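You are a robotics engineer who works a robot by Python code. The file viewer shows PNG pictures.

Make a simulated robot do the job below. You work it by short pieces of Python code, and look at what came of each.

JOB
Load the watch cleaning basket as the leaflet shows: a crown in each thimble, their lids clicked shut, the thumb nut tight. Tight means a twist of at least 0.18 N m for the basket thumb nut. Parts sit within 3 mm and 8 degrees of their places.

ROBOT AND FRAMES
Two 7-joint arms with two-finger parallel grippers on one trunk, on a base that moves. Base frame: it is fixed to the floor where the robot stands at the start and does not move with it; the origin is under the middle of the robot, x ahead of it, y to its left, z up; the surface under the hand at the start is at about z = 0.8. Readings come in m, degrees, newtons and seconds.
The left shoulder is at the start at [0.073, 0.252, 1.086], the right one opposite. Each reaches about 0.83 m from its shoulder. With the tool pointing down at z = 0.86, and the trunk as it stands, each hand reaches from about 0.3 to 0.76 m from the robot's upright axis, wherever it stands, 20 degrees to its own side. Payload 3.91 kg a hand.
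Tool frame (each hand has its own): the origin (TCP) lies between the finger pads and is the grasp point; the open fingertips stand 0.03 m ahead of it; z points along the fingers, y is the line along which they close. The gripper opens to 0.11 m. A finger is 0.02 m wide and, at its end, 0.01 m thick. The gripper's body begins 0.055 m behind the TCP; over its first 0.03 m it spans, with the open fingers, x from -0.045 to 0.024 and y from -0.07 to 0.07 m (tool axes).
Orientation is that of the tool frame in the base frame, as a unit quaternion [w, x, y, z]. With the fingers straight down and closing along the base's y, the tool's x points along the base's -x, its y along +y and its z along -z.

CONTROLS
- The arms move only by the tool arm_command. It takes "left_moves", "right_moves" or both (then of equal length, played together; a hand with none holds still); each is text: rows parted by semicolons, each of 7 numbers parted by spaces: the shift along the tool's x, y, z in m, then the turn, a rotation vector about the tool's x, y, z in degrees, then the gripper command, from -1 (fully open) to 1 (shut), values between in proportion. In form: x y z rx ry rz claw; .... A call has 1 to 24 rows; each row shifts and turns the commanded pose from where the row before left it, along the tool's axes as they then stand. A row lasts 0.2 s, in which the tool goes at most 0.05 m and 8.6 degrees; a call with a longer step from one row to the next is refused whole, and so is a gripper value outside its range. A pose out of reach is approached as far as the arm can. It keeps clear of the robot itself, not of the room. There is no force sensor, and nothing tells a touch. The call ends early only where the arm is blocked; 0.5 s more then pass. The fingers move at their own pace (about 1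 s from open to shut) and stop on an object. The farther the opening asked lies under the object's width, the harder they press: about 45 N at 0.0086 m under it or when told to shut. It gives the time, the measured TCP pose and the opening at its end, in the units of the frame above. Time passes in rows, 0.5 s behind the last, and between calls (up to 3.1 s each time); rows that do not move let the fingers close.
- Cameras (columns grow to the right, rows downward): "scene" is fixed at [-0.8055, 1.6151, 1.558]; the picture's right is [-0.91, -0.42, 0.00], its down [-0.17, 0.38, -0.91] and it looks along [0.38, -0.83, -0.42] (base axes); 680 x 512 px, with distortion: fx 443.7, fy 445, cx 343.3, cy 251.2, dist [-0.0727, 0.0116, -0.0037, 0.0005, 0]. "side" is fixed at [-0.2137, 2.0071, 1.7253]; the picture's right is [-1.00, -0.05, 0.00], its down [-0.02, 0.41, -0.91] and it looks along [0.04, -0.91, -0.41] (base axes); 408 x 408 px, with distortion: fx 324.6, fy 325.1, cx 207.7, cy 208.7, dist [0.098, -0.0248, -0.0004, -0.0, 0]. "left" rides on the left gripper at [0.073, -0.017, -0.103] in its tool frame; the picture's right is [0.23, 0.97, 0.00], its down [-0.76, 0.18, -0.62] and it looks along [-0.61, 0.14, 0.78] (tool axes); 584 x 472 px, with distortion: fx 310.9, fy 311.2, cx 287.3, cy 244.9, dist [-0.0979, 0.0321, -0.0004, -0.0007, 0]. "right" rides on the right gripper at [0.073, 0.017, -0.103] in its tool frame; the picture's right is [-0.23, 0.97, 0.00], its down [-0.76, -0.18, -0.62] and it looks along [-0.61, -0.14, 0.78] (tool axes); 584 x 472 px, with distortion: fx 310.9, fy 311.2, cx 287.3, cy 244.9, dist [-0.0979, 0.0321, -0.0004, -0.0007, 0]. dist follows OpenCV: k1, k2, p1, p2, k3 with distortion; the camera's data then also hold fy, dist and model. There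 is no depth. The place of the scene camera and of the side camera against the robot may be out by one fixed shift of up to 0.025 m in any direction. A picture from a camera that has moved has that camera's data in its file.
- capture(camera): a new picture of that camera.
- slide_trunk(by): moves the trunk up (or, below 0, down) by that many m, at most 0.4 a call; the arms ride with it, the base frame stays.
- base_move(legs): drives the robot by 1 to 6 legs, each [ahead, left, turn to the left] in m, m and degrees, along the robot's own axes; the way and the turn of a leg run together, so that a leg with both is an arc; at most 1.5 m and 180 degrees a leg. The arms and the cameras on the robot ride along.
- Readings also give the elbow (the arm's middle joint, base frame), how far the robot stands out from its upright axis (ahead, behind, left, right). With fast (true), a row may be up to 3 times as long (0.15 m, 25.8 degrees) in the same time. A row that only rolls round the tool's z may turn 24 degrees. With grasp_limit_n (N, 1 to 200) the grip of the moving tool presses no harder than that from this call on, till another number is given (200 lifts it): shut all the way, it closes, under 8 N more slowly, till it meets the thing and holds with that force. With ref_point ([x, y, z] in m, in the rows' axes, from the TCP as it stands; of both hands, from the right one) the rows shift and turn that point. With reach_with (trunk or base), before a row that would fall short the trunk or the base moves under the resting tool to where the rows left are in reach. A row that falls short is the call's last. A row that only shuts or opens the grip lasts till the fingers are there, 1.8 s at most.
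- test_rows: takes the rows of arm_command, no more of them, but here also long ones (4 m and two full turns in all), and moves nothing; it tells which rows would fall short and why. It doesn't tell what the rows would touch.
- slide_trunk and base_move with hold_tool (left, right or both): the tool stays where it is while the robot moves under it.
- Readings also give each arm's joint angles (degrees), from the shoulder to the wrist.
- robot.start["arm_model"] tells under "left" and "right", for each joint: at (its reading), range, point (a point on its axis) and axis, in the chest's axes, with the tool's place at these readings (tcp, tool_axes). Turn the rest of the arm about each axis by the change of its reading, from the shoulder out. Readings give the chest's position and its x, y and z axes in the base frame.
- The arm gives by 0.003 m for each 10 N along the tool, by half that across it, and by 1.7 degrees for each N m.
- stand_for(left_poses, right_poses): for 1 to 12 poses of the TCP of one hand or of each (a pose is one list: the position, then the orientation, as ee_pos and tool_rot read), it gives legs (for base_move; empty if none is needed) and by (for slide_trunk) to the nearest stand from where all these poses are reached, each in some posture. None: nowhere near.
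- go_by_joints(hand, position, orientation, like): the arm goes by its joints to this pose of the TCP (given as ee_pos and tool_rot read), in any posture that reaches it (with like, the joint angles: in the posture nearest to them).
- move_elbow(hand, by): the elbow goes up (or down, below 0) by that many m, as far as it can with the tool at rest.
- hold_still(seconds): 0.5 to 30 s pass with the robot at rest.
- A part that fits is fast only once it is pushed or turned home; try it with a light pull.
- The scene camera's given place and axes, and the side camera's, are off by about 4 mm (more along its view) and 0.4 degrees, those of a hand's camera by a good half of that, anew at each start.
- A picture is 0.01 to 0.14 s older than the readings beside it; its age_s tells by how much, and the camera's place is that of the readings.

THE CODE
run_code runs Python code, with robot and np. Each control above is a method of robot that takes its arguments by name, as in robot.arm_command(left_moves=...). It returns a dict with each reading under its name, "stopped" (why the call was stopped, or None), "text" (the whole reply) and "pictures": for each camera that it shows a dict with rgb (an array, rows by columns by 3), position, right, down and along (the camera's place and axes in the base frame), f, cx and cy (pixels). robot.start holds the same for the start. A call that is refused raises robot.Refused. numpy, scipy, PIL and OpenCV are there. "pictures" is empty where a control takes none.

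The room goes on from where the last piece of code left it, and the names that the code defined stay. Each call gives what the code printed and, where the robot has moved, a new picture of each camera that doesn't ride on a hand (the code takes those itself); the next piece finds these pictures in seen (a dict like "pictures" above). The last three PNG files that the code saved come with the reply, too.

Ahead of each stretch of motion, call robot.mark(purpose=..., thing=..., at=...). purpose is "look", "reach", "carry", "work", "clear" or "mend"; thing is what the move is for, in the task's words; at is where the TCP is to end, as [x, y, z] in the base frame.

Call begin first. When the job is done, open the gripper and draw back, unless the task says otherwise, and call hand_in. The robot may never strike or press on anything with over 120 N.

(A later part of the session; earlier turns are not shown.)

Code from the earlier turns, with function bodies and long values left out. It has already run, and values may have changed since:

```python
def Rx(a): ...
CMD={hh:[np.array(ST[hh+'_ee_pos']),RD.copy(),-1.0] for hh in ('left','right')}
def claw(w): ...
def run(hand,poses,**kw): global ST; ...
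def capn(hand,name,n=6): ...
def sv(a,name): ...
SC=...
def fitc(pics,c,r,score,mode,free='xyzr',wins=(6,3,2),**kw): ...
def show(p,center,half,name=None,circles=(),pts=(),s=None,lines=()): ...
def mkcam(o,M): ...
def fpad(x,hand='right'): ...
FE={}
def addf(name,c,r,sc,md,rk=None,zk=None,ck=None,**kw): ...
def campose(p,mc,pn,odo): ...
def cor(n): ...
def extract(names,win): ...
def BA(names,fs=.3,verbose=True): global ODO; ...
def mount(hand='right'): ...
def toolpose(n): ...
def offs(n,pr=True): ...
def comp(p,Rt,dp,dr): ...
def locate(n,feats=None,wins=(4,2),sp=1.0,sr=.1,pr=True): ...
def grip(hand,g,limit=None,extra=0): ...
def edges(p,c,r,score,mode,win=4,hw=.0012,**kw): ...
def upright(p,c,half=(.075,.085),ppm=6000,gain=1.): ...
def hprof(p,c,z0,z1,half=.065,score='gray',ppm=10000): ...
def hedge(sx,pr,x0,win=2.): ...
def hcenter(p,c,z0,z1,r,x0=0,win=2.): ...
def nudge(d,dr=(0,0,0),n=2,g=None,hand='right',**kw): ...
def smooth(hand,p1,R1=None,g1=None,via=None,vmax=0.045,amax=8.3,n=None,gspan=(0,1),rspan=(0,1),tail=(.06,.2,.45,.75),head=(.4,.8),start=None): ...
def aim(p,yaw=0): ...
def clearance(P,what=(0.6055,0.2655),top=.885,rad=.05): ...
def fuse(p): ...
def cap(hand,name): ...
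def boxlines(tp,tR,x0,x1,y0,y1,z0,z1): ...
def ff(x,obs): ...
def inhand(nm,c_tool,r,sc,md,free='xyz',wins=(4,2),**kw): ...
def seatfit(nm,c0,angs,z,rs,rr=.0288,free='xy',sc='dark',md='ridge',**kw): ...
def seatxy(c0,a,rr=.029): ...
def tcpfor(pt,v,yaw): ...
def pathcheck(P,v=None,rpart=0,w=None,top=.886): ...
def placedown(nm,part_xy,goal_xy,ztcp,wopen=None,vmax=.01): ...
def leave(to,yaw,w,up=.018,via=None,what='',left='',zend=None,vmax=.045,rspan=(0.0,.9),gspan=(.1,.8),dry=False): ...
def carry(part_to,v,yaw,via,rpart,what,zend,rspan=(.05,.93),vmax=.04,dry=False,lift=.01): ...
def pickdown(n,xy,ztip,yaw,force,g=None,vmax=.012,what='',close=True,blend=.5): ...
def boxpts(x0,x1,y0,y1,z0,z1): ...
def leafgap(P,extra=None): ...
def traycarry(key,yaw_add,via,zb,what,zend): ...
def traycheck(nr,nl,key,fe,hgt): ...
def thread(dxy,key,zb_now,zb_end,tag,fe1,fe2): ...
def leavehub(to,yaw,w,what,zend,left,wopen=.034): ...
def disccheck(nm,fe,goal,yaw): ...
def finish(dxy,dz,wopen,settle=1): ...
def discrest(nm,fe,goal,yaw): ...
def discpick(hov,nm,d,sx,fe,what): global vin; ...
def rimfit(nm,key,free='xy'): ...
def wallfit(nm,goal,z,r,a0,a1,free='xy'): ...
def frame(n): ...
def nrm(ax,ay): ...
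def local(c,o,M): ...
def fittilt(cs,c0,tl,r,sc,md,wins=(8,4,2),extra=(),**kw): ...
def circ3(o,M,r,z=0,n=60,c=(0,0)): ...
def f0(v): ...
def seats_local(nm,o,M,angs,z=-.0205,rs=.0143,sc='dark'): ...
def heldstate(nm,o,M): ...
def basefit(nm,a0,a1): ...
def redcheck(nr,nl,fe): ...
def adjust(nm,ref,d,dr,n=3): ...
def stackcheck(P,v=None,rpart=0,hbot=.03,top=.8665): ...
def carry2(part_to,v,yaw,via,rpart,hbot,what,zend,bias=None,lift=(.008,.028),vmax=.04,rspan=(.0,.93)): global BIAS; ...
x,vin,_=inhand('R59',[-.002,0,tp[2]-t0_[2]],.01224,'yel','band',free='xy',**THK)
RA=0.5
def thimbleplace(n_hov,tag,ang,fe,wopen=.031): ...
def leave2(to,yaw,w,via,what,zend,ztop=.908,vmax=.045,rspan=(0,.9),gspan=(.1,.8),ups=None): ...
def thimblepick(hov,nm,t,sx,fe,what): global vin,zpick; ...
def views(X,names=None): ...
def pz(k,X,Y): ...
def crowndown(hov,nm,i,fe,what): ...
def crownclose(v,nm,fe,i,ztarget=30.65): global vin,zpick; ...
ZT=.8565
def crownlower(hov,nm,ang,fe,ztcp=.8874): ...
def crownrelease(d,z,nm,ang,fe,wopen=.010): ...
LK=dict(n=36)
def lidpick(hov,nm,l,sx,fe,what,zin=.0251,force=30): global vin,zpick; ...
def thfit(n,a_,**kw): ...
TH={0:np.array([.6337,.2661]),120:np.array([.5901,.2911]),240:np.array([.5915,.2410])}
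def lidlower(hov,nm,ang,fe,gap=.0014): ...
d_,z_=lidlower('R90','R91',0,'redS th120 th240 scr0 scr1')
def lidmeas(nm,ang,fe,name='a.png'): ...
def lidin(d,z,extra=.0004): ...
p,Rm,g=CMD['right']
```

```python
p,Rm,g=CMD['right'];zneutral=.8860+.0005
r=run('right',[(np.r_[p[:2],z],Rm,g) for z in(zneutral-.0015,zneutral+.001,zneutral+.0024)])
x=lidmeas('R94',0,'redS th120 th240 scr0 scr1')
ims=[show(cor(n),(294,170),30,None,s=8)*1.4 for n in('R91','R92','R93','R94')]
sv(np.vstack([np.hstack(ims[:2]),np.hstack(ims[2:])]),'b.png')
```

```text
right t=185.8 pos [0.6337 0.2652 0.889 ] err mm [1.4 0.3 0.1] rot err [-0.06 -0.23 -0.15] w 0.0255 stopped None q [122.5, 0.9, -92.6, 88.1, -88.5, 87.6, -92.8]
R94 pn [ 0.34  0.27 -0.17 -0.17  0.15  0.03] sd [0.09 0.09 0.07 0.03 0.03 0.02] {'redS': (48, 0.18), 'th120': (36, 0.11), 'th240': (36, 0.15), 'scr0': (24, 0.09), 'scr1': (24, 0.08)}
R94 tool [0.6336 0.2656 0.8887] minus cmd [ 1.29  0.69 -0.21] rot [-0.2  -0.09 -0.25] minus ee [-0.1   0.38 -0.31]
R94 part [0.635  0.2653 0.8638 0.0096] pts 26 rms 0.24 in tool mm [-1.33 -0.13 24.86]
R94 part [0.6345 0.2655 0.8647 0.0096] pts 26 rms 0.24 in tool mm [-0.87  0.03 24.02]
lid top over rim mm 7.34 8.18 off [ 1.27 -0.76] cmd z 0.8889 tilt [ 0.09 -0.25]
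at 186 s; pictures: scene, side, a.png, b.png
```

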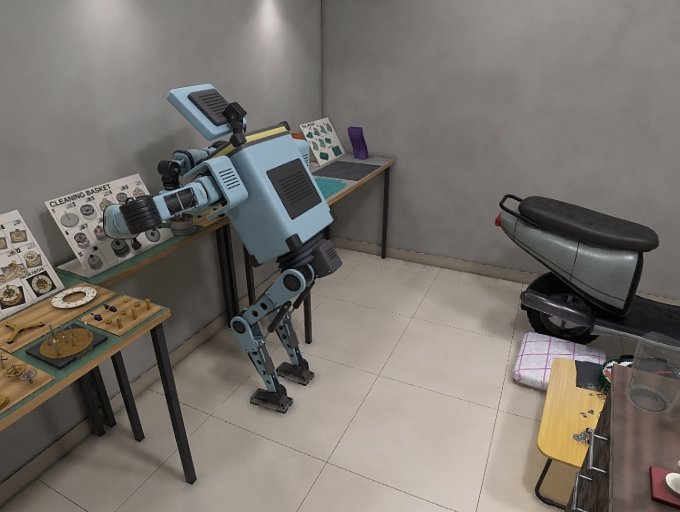

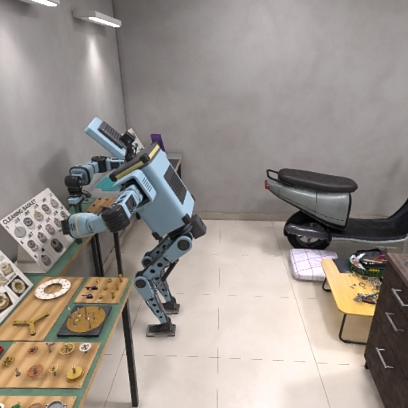

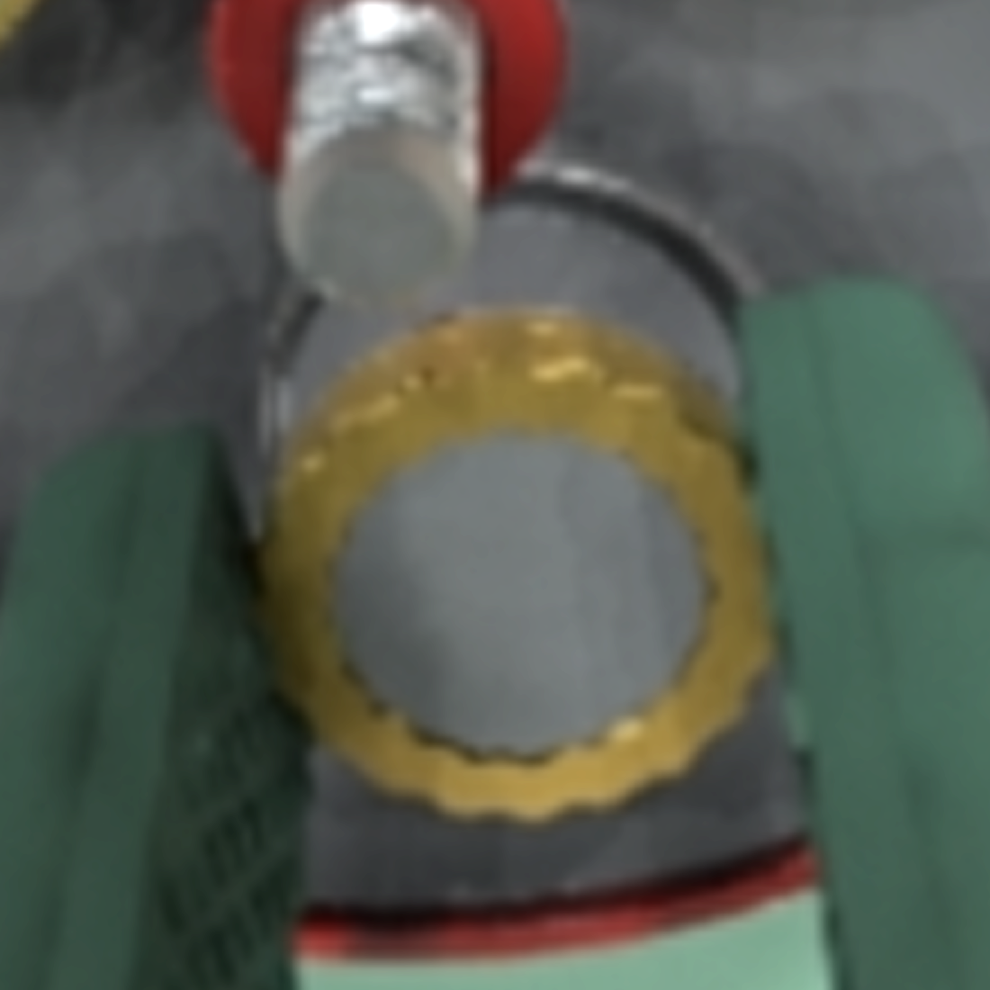

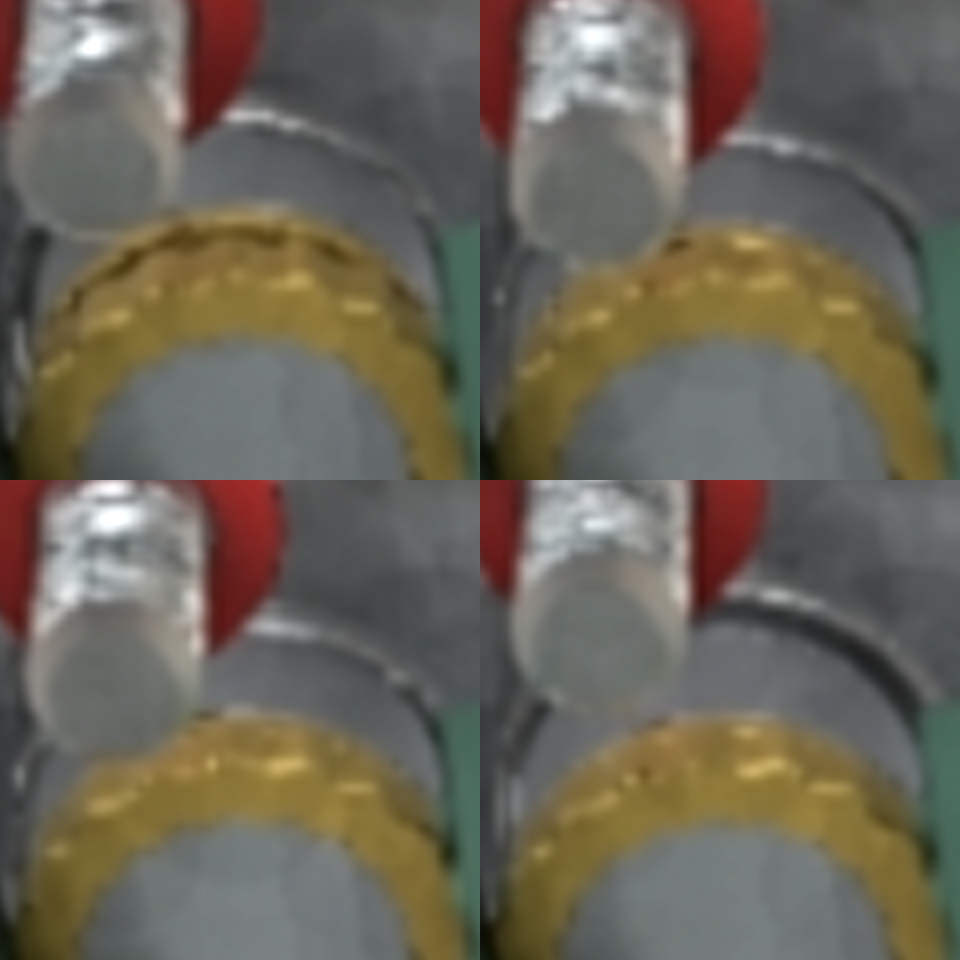

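```python
def lidrelease(nm,tag,ang,fe,zdown,wopen=.031):
    x2,v2,_=inhand(nm,vin,.00964,'yel','in',free='xyz',**LK)
    goal=seatxy(FE['redS']['x'],ang+RA);d=(goal-x2[:2])*1000;d=d*.7 if np.hypot(*d)>.5 else d*0;print('shift',d.round(2))
    p,Rm,g=CMD['right'];p1=p+np.r_[d,0]/1000
    r=run('right',[(p1+[0,0,-zdown*.3],Rm,g),(p1+[0,0,-zdown],Rm,g),(p1+[0,0,-zdown],Rm,g),(p1+[0,0,-zdown],Rm,claw(wopen))])
    capn('right',tag,5);locate(tag,fe)
    o=fitc([cor(tag)],np.r_[goal,ZT+.0051],.00964,'yel','in',free='xy',wins=(4,2),**LK);o2=fitc([cor(tag)],o[0][:3],.00964,'yel','in',free='xyz',wins=(3,2),**LK)
    print('lid',o[0],o2[0],len(o[1][0]),round(o[2],2),'off seat',((o[0][:2]-goal)*1000).round(2))
    addf(f'lidS{ang}',o[0][:3],.00964,'yel','in',**LK)
    a=show(cor(tag),(292,190),70,None,s=7,circles=[o[0]]);sv(a*1.4,'a.png')
lidrelease('R94','R95',0,'redS th120 th240 scr0 scr1',.0033)
```

```text
R94 part [0.6345 0.2655 0.8647 0.0096] pts 26 rms 0.24 in tool mm [-0.87  0.03 24.02]
shift [-0.19  0.53]
right t=186.8 pos [0.6324 0.2651 0.8849] err mm [ 0.3 -0.3 -0.7] rot err [-0.06 -0.11 -0.15] w 0.0312 stopped None q [122.1, 0.8, -92.9, 88.1, -88.8, 87.3, -92.8]
R95 pn [ 0.38  1.12  0.16 -0.13  0.09 -0.05] sd [0.08 0.09 0.08 0.03 0.03 0.02] {'redS': (49, 0.23), 'th120': (36, 0.11), 'th240': (36, 0.18), 'scr0': (24, 0.11), 'scr1': (24, 0.07)}
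R95 tool [0.6329 0.2665 0.8846] minus cmd [ 0.77  1.06 -1.01] rot [-0.22 -0.08 -0.2 ] minus ee [ 0.49  1.38 -0.31]
lid [0.6338 0.2664 0.8616 0.0096] [0.6336 0.2664 0.8618 0.0096] 34 0.18 off seat [-0.47  0.16]
at 187 s; pictures: scene, side, a.png
```

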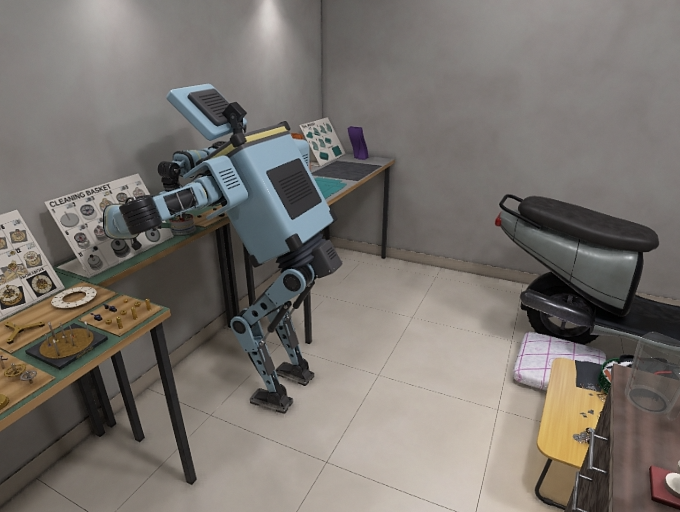

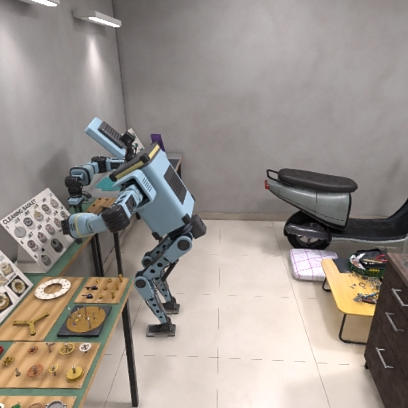

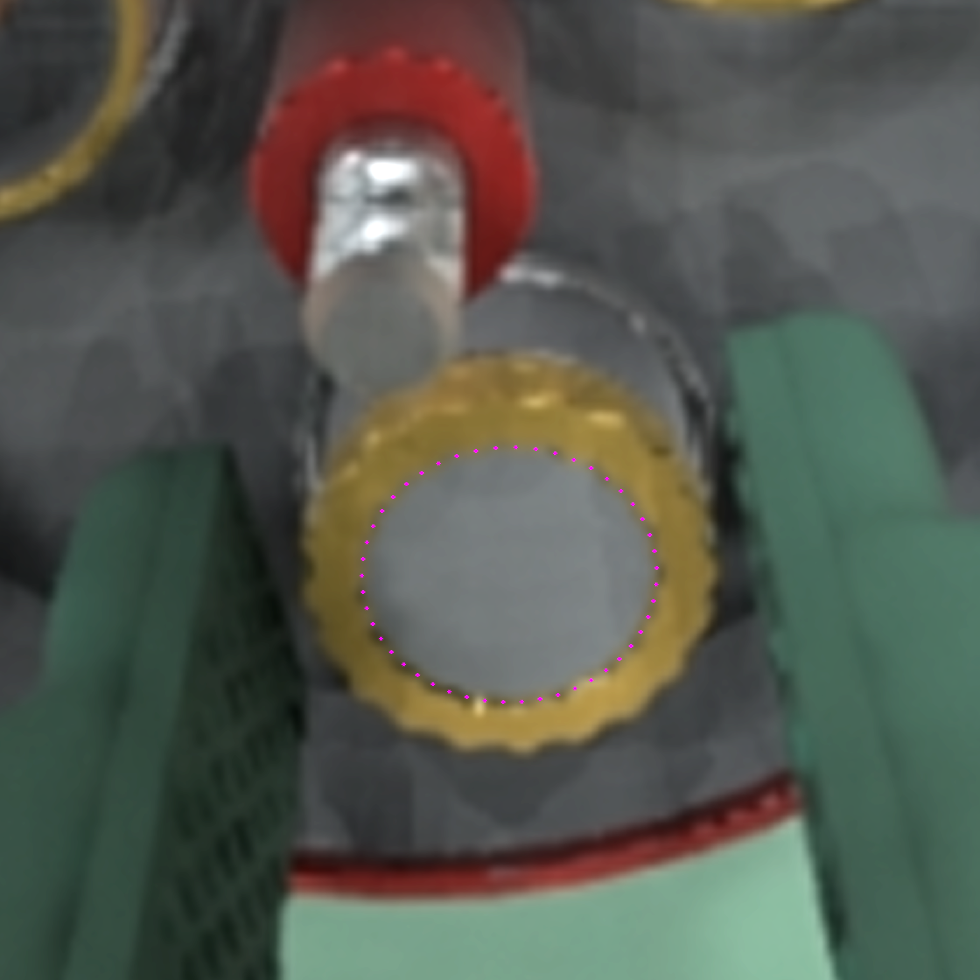

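```python
l1=FE['lid1']['x'].copy()
r=leave2([l1[0]+.0015,l1[1],.853],0,.036,[[.638,.22,.928],[.605,.02,.915]],'second lid',.837,ztop=.908,ups=(.007,.023),gspan=(.4,.41))
capn('right','R96',4);locate('R96','lid1 lid2 scr1 scr2 scr3')
show(cor('R96'),(292,236),236,'a.png',s=2,circles=[l1])
```

```text
rows 12 least gap to spindle mm 12.8
least height over the rim mm 17.1
least gap to leaflet mm 12.0
[[0.632, 0.265, 0.893], [0.632, 0.265, 0.909], [0.632, 0.238, 0.915], [0.629, 0.197, 0.917], [0.625, 0.157, 0.915], [0.62, 0.117, 0.911], [0.614, 0.077, 0.903], [0.609, 0.039, 0.89], [0.605, 0.013, 0.875], [0.604, -0.001, 0.863], [0.603, -0.005, 0.856], [0.603, -0.006, 0.853]]
right t=189.5 pos [ 0.6041 -0.0052  0.8545] err mm [0.7 0.7 1. ] rot err [-0.06 -0.   -0.15] w 0.0363 stopped None q [119.4, 48.4, -95.9, 123.4, -94.6, 84.8, -104.8]
R96 pn [ 0.03  0.42 -0.69  0.    0.03 -0.16] sd [0.2  0.2  0.2  0.07 0.06 0.04] {'lid1': (36, 0.1), 'lid2': (36, 0.07), 'scr3': (13, 0.07)}
R96 tool [ 0.6041 -0.0057  0.8534] minus cmd [ 0.76  0.24 -0.07] rot [-0.09  0.12 -0.23] minus ee [ 0.02 -0.46 -1.07]
at 190 s; pictures: scene, side, a.png
```

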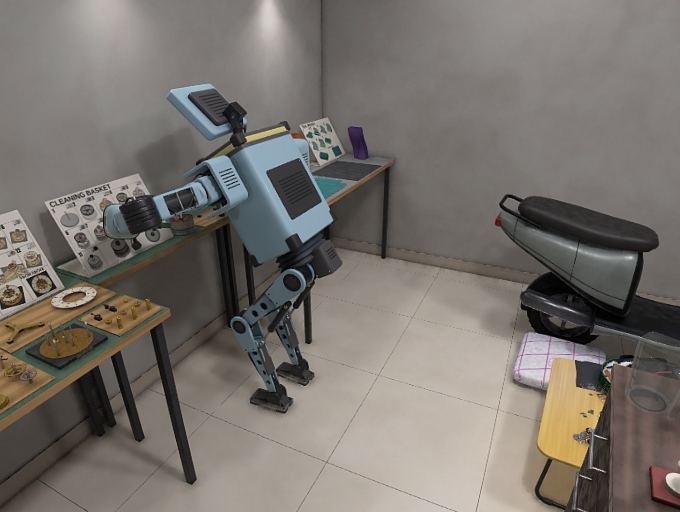

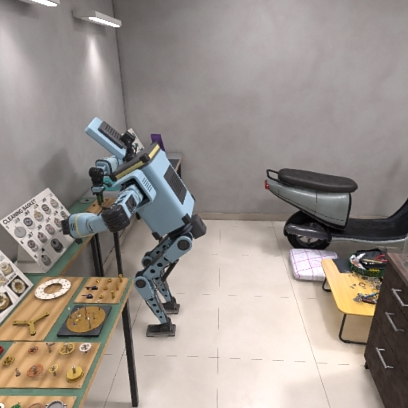

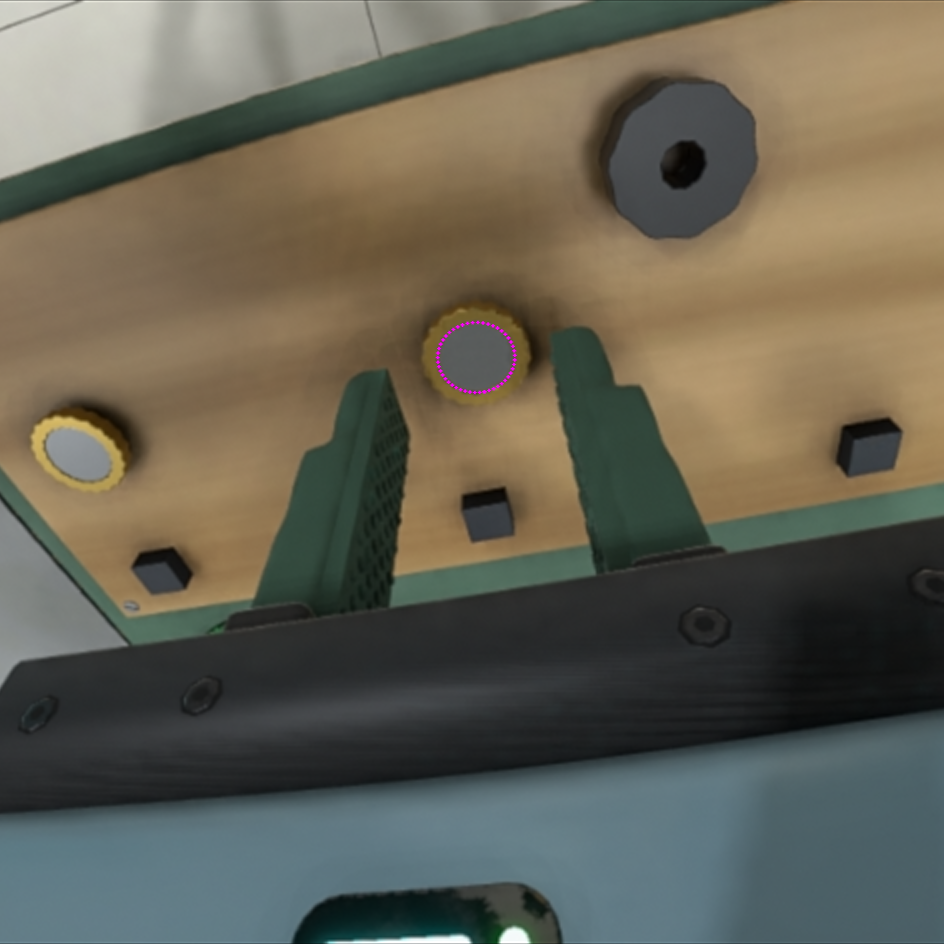

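```python
lidpick('R96','R97',l1,.0015,'lid1 lid2 scr3','second lid',zin=.0252)
```

```text
right t=190.4 pos [ 0.6051 -0.0055  0.8365] err mm [ 2.   0.  -0.8] rot err [-0.25  0.06 -0.19] w 0.0363 stopped None q [117.5, 48.0, -96.8, 122.6, -96.9, 83.6, -104.8]
R97 pn [-0.3  -0.05  0.28  0.    0.01  0.  ] sd [0.23 0.2  0.24 0.08 0.09 0.05] {'lid1': (36, 0.09), 'lid2': (36, 0.07)}
R97 tool [ 0.6051 -0.0051  0.8369] minus cmd [ 2.    0.43 -0.41] rot [-0.15  0.09 -0.22] minus ee [0.04 0.41 0.35]
lid top in tool [ 2.77 -0.06 24.92]
right t=191.4 pos [ 0.6048 -0.005   0.8364] err mm [ 1.7  0.5 -0.9] rot err [-0.25  0.06 -0.19] w 0.0253 stopped None q [117.5, 47.9, -96.8, 122.7, -96.9, 83.6, -104.7]
R97b pn [-0.15 -0.12  0.16 -0.    0.01 -0.  ] sd [0.37 0.46 0.49 0.09 0.1  0.1 ] {'lid2': (36, 0.07)}
R97b tool [ 0.605  -0.0047  0.8367] minus cmd [ 1.84  0.83 -0.6 ] rot [-0.15  0.08 -0.25] minus ee [0.18 0.32 0.27]
R97b part [ 0.6025 -0.0047  0.8119  0.0096] pts 26 rms 0.23 in tool mm [ 2.45  0.05 24.74]
R97b part [ 0.6028 -0.0048  0.8114  0.0096] pts 26 rms 0.17 in tool mm [ 2.18 -0.04 25.26]
at 191 s; pictures: scene, side, a.png
```

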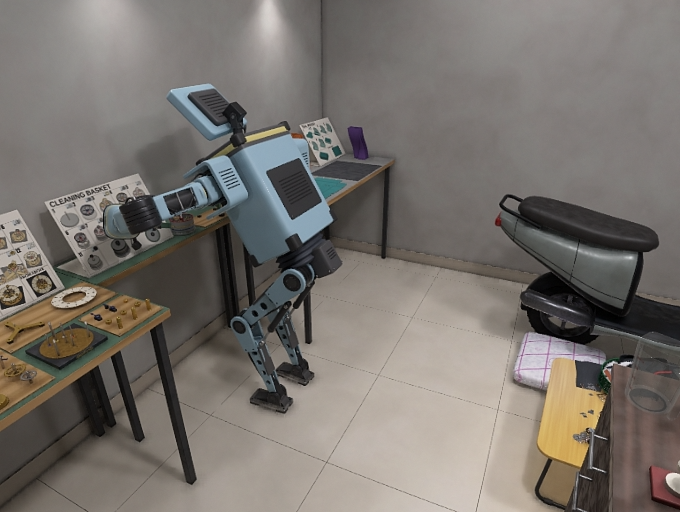

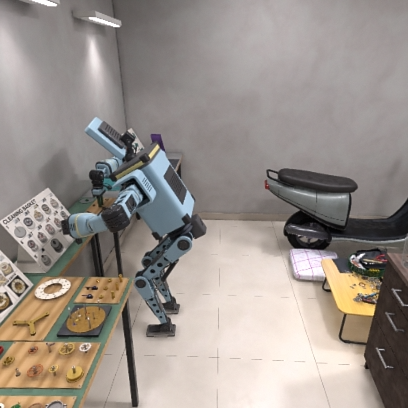

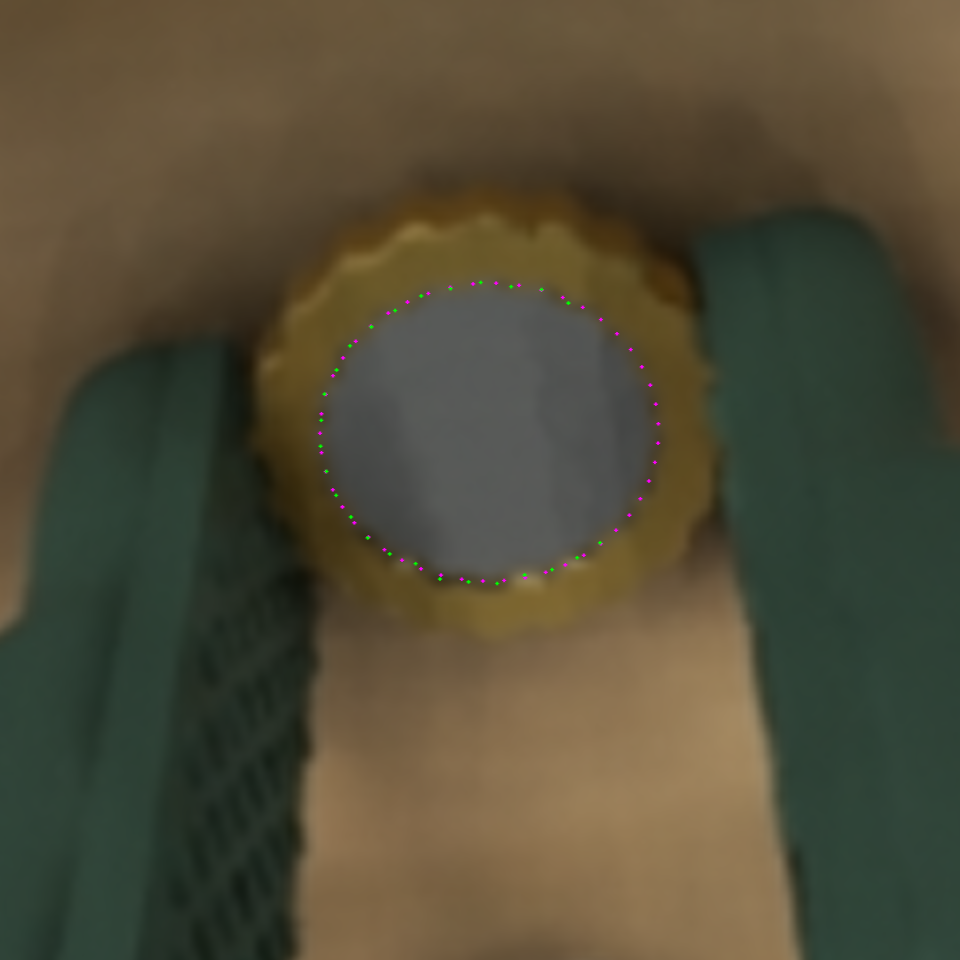

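```python
vin=np.array([.00238,.00003,.0249])
p0=CMD['right'][0].copy()
r=carry2(np.r_[TH[240],.881],vin,60,[p0+[0,.005,.09],[.590,.17,.925],[.591,.243,.925]],.0137,.033,'second lid',.886,vmax=.04,bias=(.0013,.0012,-.0012))
capn('right','R98',4);locate('R98','redS th120 scr0 scr1')
x,v_,E=inhand('R98',vin,.00964,'yel','in',free='xy',**LK)
print('th240',thfit('R98',240,a0=170,a1=310),TH[240])
show(cor('R98'),(292,200),120,'a.png',s=4,circles=[FE[f'th{a_}']['x'] for a_ in(120,240)])
```

```text
rows 13 least gap to spindle mm 12.1
least height over the rim mm 15.1
least gap to leaflet mm 93.0
[[0.603, -0.006, 0.845], [0.603, -0.006, 0.865], [0.603, 0.005, 0.886], [0.601, 0.033, 0.903], [0.599, 0.065, 0.912], [0.597, 0.098, 0.917], [0.595, 0.131, 0.92], [0.593, 0.164, 0.921], [0.592, 0.198, 0.921], [0.591, 0.223, 0.918], [0.591, 0.237, 0.914], [0.591, 0.242, 0.909], [0.591, 0.242, 0.907]]
right t=194.3 pos [0.5926 0.2434 0.9076] err mm [1.2 1.6 0.5] rot err [ 0.19  0.21 -0.05] w 0.0253 stopped None q [123.2, 5.6, -90.6, 100.2, -87.6, 89.1, -145.5]
R98 pn [ 1.38  0.63  0.06 -0.27  0.22 -0.  ] sd [0.16 0.2  0.12 0.06 0.05 0.03] {'redS': (41, 0.17), 'th120': (7, 0.13), 'scr0': (24, 0.11), 'scr1': (24, 0.16)}
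R98 tool [0.5932 0.2427 0.9069] minus cmd [ 1.83  0.89 -0.21] rot [-0.02  0.35 -0.06] minus ee [ 0.65 -0.67 -0.71]
R98 part [0.5918 0.2407 0.882  0.0096] pts 26 rms 0.15 in tool mm [ 2.37  0.12 24.9 ]
th240 (array([0.5915, 0.2411]), 69, np.float64(0.13)) [0.5915 0.241 ]
at 194 s; pictures: scene, side, a.png
```

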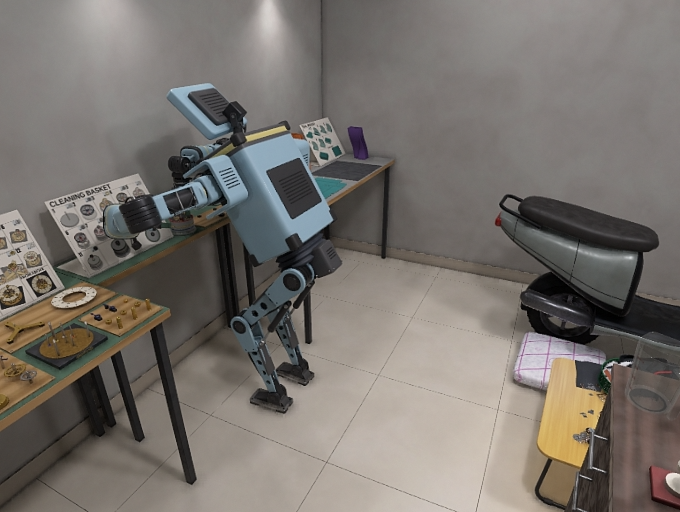

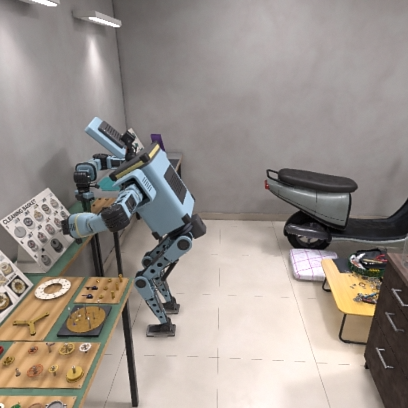

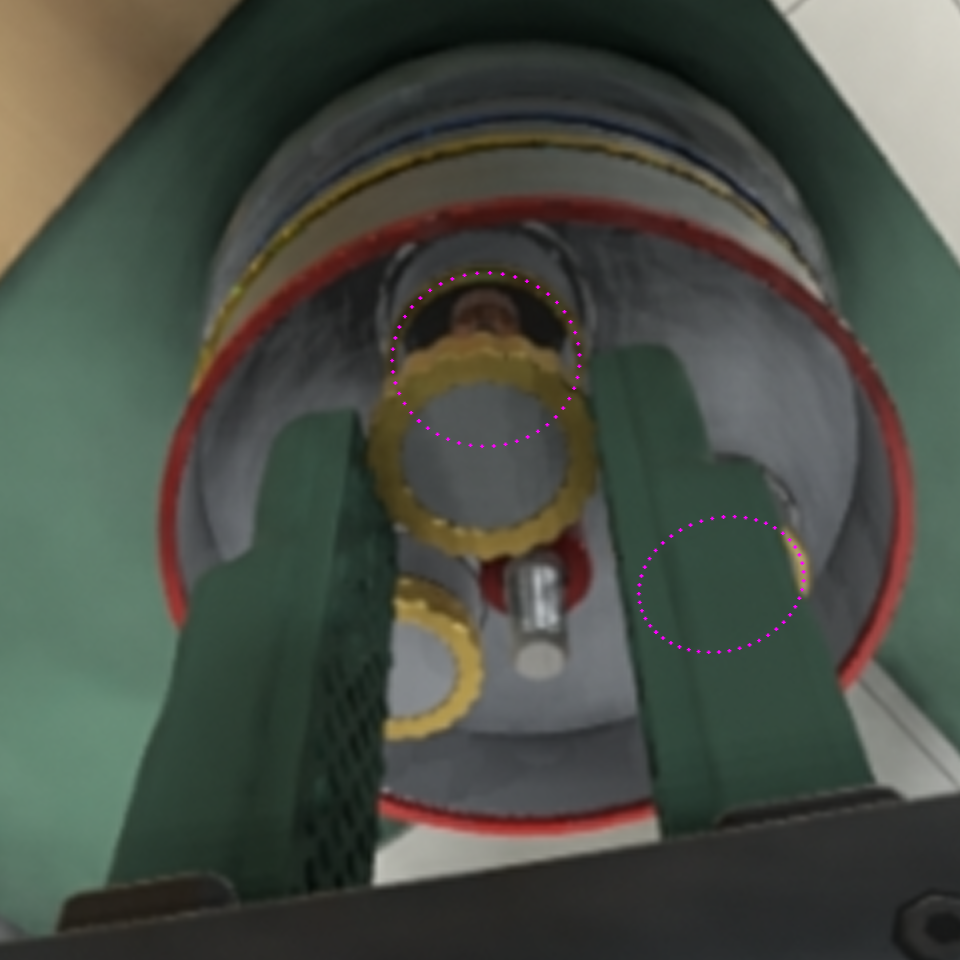

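```python
def lidseat(hov,n0,ang,fe,what):
    nm=lambda k:f'R{n0+k}'
    d,z=lidlower(hov,nm(0),ang,fe,gap=.0016);assert np.hypot(*d)<1.8 and z-.0076>ZT
    lidin(d,z);x=lidmeas(nm(1),ang,fe);assert x[2]-ZT<.0068 and np.hypot(*(x[:2]-TH[ang]))<.0009,'not in'
    p,Rm,g=CMD['right'];tp,_=toolpose(nm(1))
    robot.mark(purpose='work',thing=what,at=[round(tp[0],4),round(tp[1],4),.8862])
    run('right',[(p+[0,0,-dz],Rm,g) for dz in(.0018,.0038,.0055)]);x=lidmeas(nm(2),ang,fe)
    ims=[show(cor(nm(k)),(294,165),30,None,s=8)*1.4 for k in range(3)];sv(np.hstack(ims),'b.png')
lidseat('R98',99,240,'redS scr0 scr1','second lid')
```

```text
right t=195.2 pos [0.5908 0.2433 0.8918] err mm [-0.3  1.1  1. ] rot err [ 0.25  0.11 -0.25] w 0.0253 stopped None q [121.8, 5.5, -91.9, 100.4, -89.2, 87.9, -145.2]
R99 pn [ 0.98  0.66  0.14 -0.28  0.15  0.01] sd [0.14 0.17 0.11 0.05 0.04 0.03] {'redS': (39, 0.17), 'scr0': (24, 0.12), 'scr1': (24, 0.08)}
R99 tool [0.592  0.2435 0.8912] minus cmd [0.93 1.36 0.35] rot [ 0.03  0.38 -0.13] minus ee [ 1.2   0.21 -0.63]
R99 part [0.5906 0.2415 0.8663 0.0096] pts 26 rms 0.22 in tool mm [ 2.35  0.09 24.9 ]
to go [ 0.91 -0.51] plug over rim mm 2.18 tilt [-0.38 -0.02]
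right t=196.5 pos [0.5929 0.2418 0.8863] err mm [0.9 0.2 0.6] rot err [ 0.15  0.06 -0.25] w 0.0253 stopped None q [121.4, 5.5, -92.2, 100.2, -89.7, 87.6, -145.4]
R100 pn [ 1.05  1.92  0.79 -0.25  0.26 -0.01] sd [0.14 0.17 0.12 0.06 0.05 0.03] {'redS': (38, 0.17), 'scr0': (20, 0.16), 'scr1': (24, 0.13)}
R100 tool [0.5931 0.243  0.8868] minus cmd [1.1  1.34 1.02] rot [-0.06  0.27 -0.11] minus ee [0.19 1.19 0.46]
R100 part [0.5917 0.241  0.8619 0.0096] pts 26 rms 0.21 in tool mm [ 2.34  0.1  24.9 ]
R100 part [0.5919 0.2411 0.8614 0.0096] pts 26 rms 0.18 in tool mm [ 2.07  0.01 25.4 ]
lid top over rim mm 5.37 4.87 off [ 0.22 -0.04] cmd z 0.8857 tilt [-0.27 -0.11]
right t=197.2 pos [0.5926 0.2419 0.886 ] err mm [0.6 0.3 5.8] rot err [ 0.16 -0.2  -0.15] w 0.0254 stopped None q [121.4, 5.6, -92.3, 100.4, -90.0, 87.5, -145.2]
R101 pn [ 0.98  2.15  0.64 -0.31  0.29  0.01] sd [0.14 0.19 0.13 0.06 0.05 0.03] {'redS': (38, 0.28), 'scr0': (19, 0.15), 'scr1': (24, 0.11)}
R101 tool [0.5929 0.243  0.8866] minus cmd [0.91 1.35 6.34] rot [ 0.04  0.05 -0.12] minus ee [0.29 1.09 0.58]
R101 part [0.5917 0.241  0.8617 0.0096] pts 27 rms 0.2 in tool mm [ 2.29  0.07 24.9 ]
R101 part [0.5918 0.2411 0.8615 0.0096] pts 27 rms 0.18 in tool mm [ 2.18  0.03 25.11]
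lid top over rim mm 5.18 4.97 off [0.17 0.04] cmd z 0.8802 tilt [-0.05 -0.01]
at 197 s; pictures: scene, side, a.png, b.png
```

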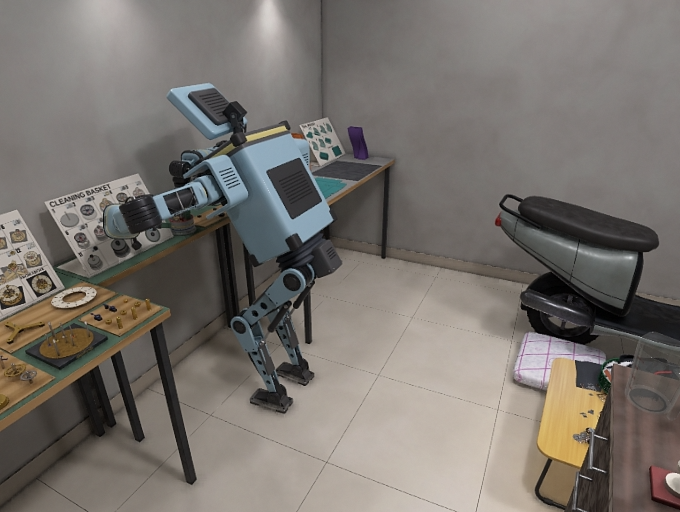

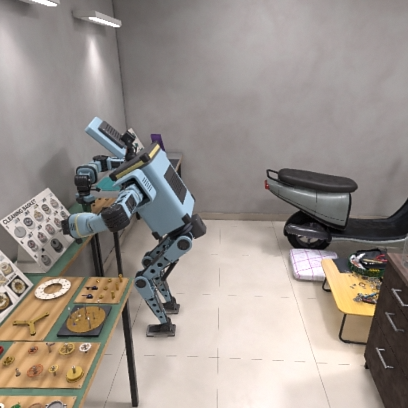

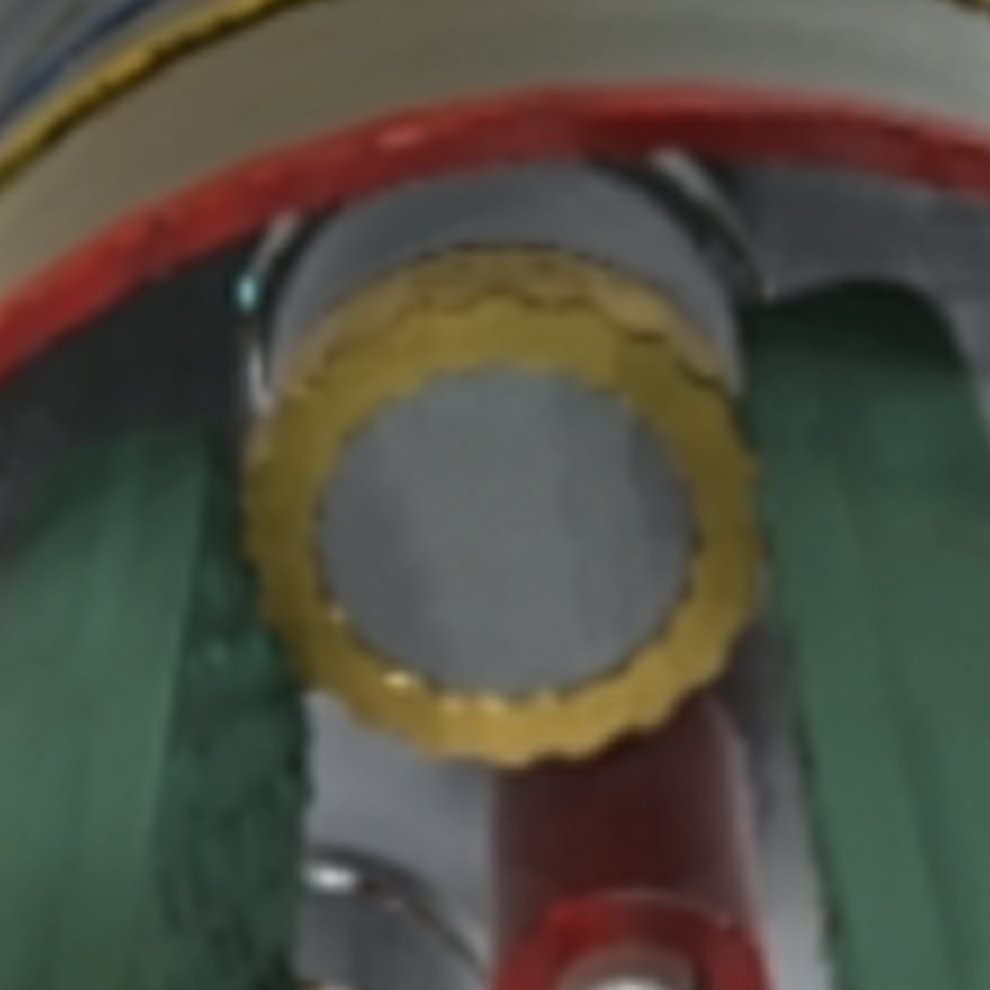

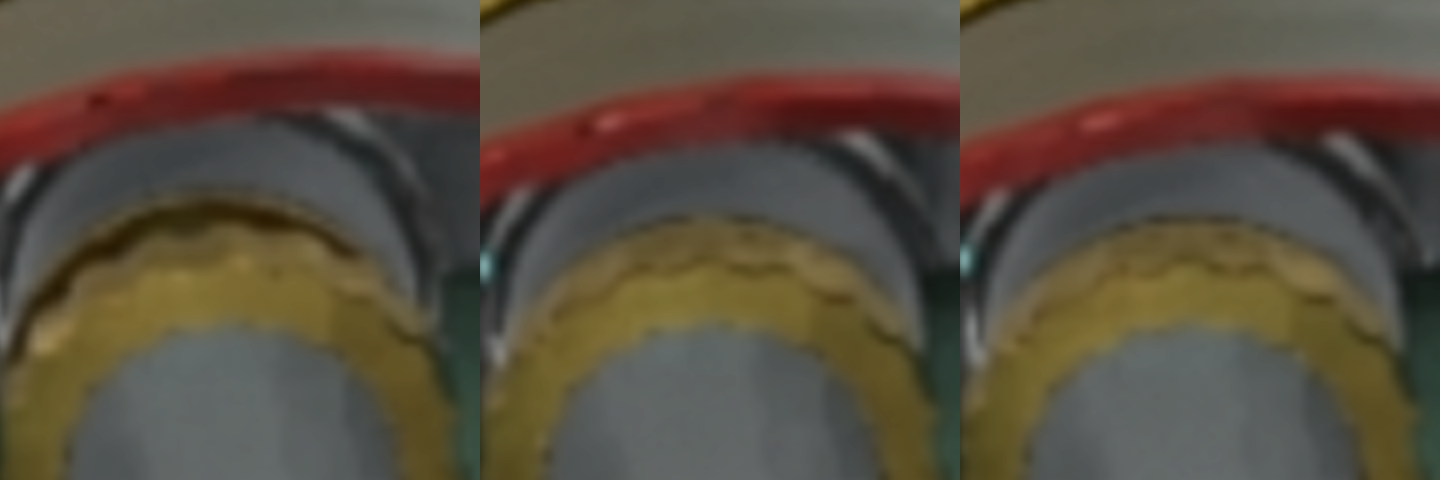

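```python
def lidpull(npress,nm,ang,fe,up=.0021):
    tp,_=toolpose(npress);p,Rm,g=CMD['right'];zn=tp[2]+.0001
    run('right',[(np.r_[p[:2],z],Rm,g) for z in(zn-.0015,zn+.0008,zn+up)])
    x=lidmeas(nm,ang,fe);tp2,_=toolpose(nm);print('risen mm',round((tp2[2]-tp[2])*1000,2))
    ims=[show(cor(n),(294,165),30,None,s=10)*1.4 for n in(npress,nm)];sv(np.hstack(ims),'b.png');return tp2[2]-tp[2]
up_=lidpull('R101','R102',240,'redS scr0 scr1')
```

```text
right t=198.2 pos [0.5927 0.2427 0.8883] err mm [ 0.7  1.1 -0.5] rot err [ 0.19  0.21 -0.15] w 0.0253 stopped None q [121.5, 5.7, -92.1, 100.3, -89.6, 87.8, -145.5]
R102 pn [ 0.64  1.28  0.03 -0.28  0.27  0.01] sd [0.13 0.18 0.11 0.06 0.04 0.03] {'redS': (37, 0.2), 'scr0': (24, 0.16), 'scr1': (24, 0.15)}
R102 tool [0.5932 0.2423 0.888 ] minus cmd [ 1.26  0.69 -0.74] rot [-0.03  0.36 -0.11] minus ee [ 0.55 -0.37 -0.26]
R102 part [0.5919 0.2403 0.8631 0.0096] pts 26 rms 0.2 in tool mm [ 2.28  0.05 24.9 ]
R102 part [0.592  0.2405 0.8629 0.0096] pts 26 rms 0.22 in tool mm [ 2.13 -0.01 25.18]
lid top over rim mm 6.65 6.37 off [ 0.42 -0.65] cmd z 0.8888 tilt [-0.36 -0.08]
risen mm 1.46
at 198 s; pictures: scene, side, a.png, b.png
```

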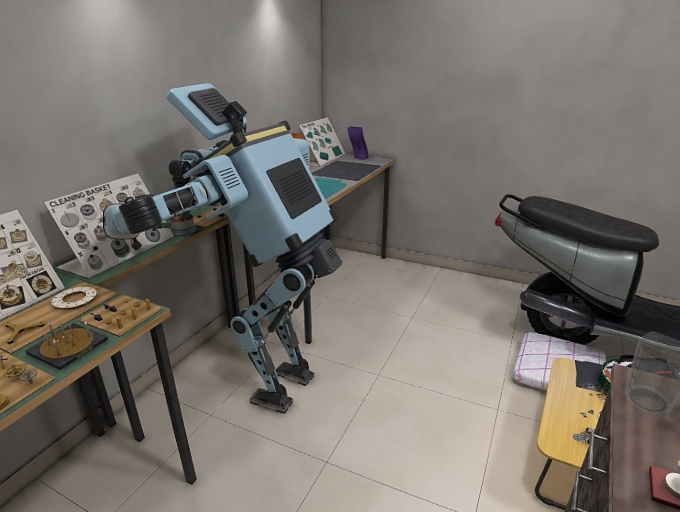

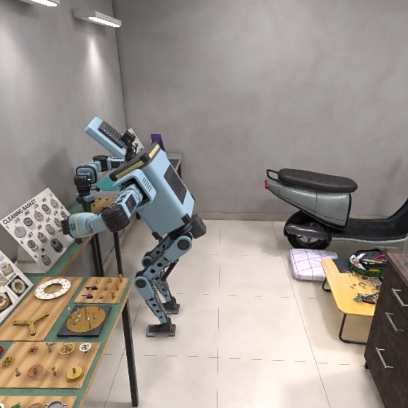

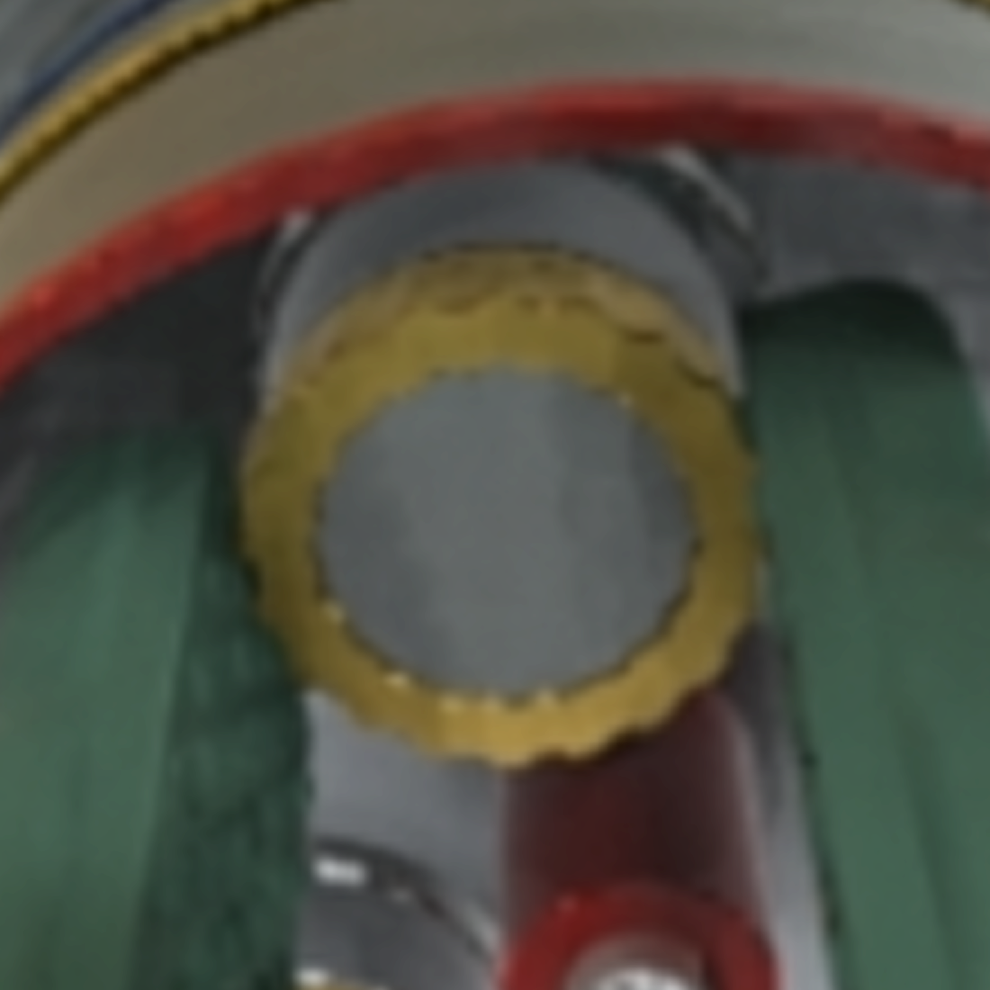

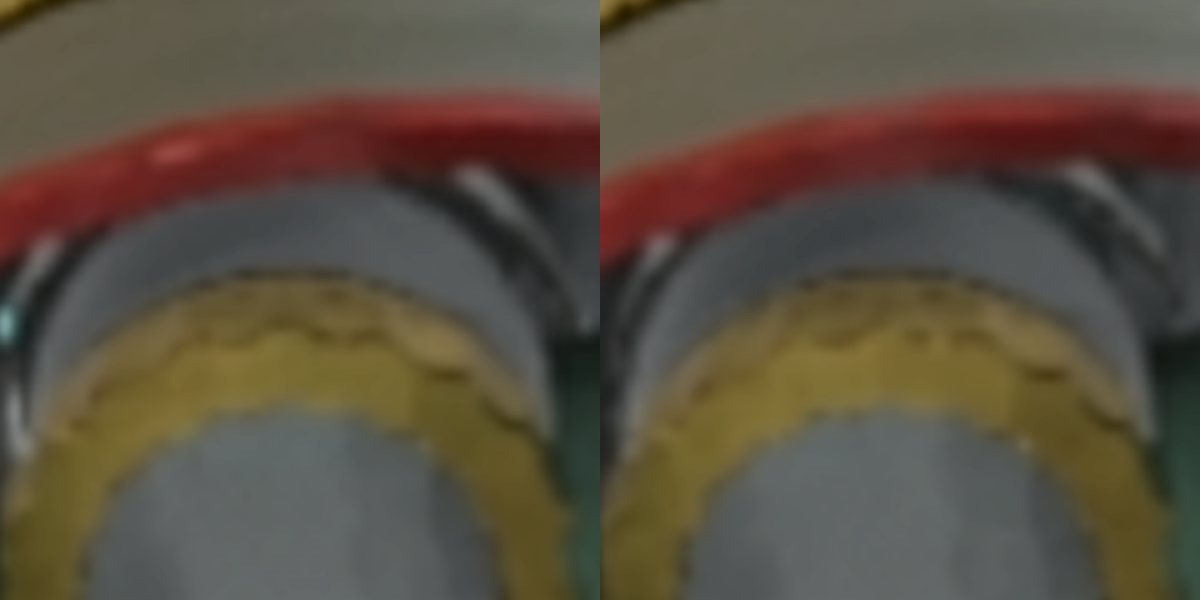

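```python
lidrelease('R102','R103',240,'redS scr0 scr1',up_+.0007)
```

```text
R102 part [0.592  0.2405 0.8629 0.0096] pts 26 rms 0.22 in tool mm [ 2.13 -0.01 25.18]
shift [-0.75  0.22]
right t=199.4 pos [0.5903 0.2429 0.8875] err mm [-0.9  1.   0.9] rot err [ 0.21 -0.04 -0.15] w 0.0313 stopped None q [121.3, 5.6, -92.2, 100.4, -89.7, 87.7, -145.2]
R103 pn [ 1.65  1.23  0.22 -0.29  0.28 -0.03] sd [0.13 0.2  0.13 0.06 0.04 0.03] {'redS': (35, 0.22), 'scr0': (24, 0.2), 'scr1': (24, 0.16)}
R103 tool [0.5921 0.2428 0.8869] minus cmd [0.9  0.96 0.25] rot [ 0.03  0.37 -0.1 ] minus ee [ 1.83 -0.08 -0.62]
lid [0.5911 0.2412 0.8616 0.0096] [0.5909 0.241  0.8621 0.0096] 36 0.16 off seat [0.1  0.45]
at 199 s; pictures: scene, side, a.png
```

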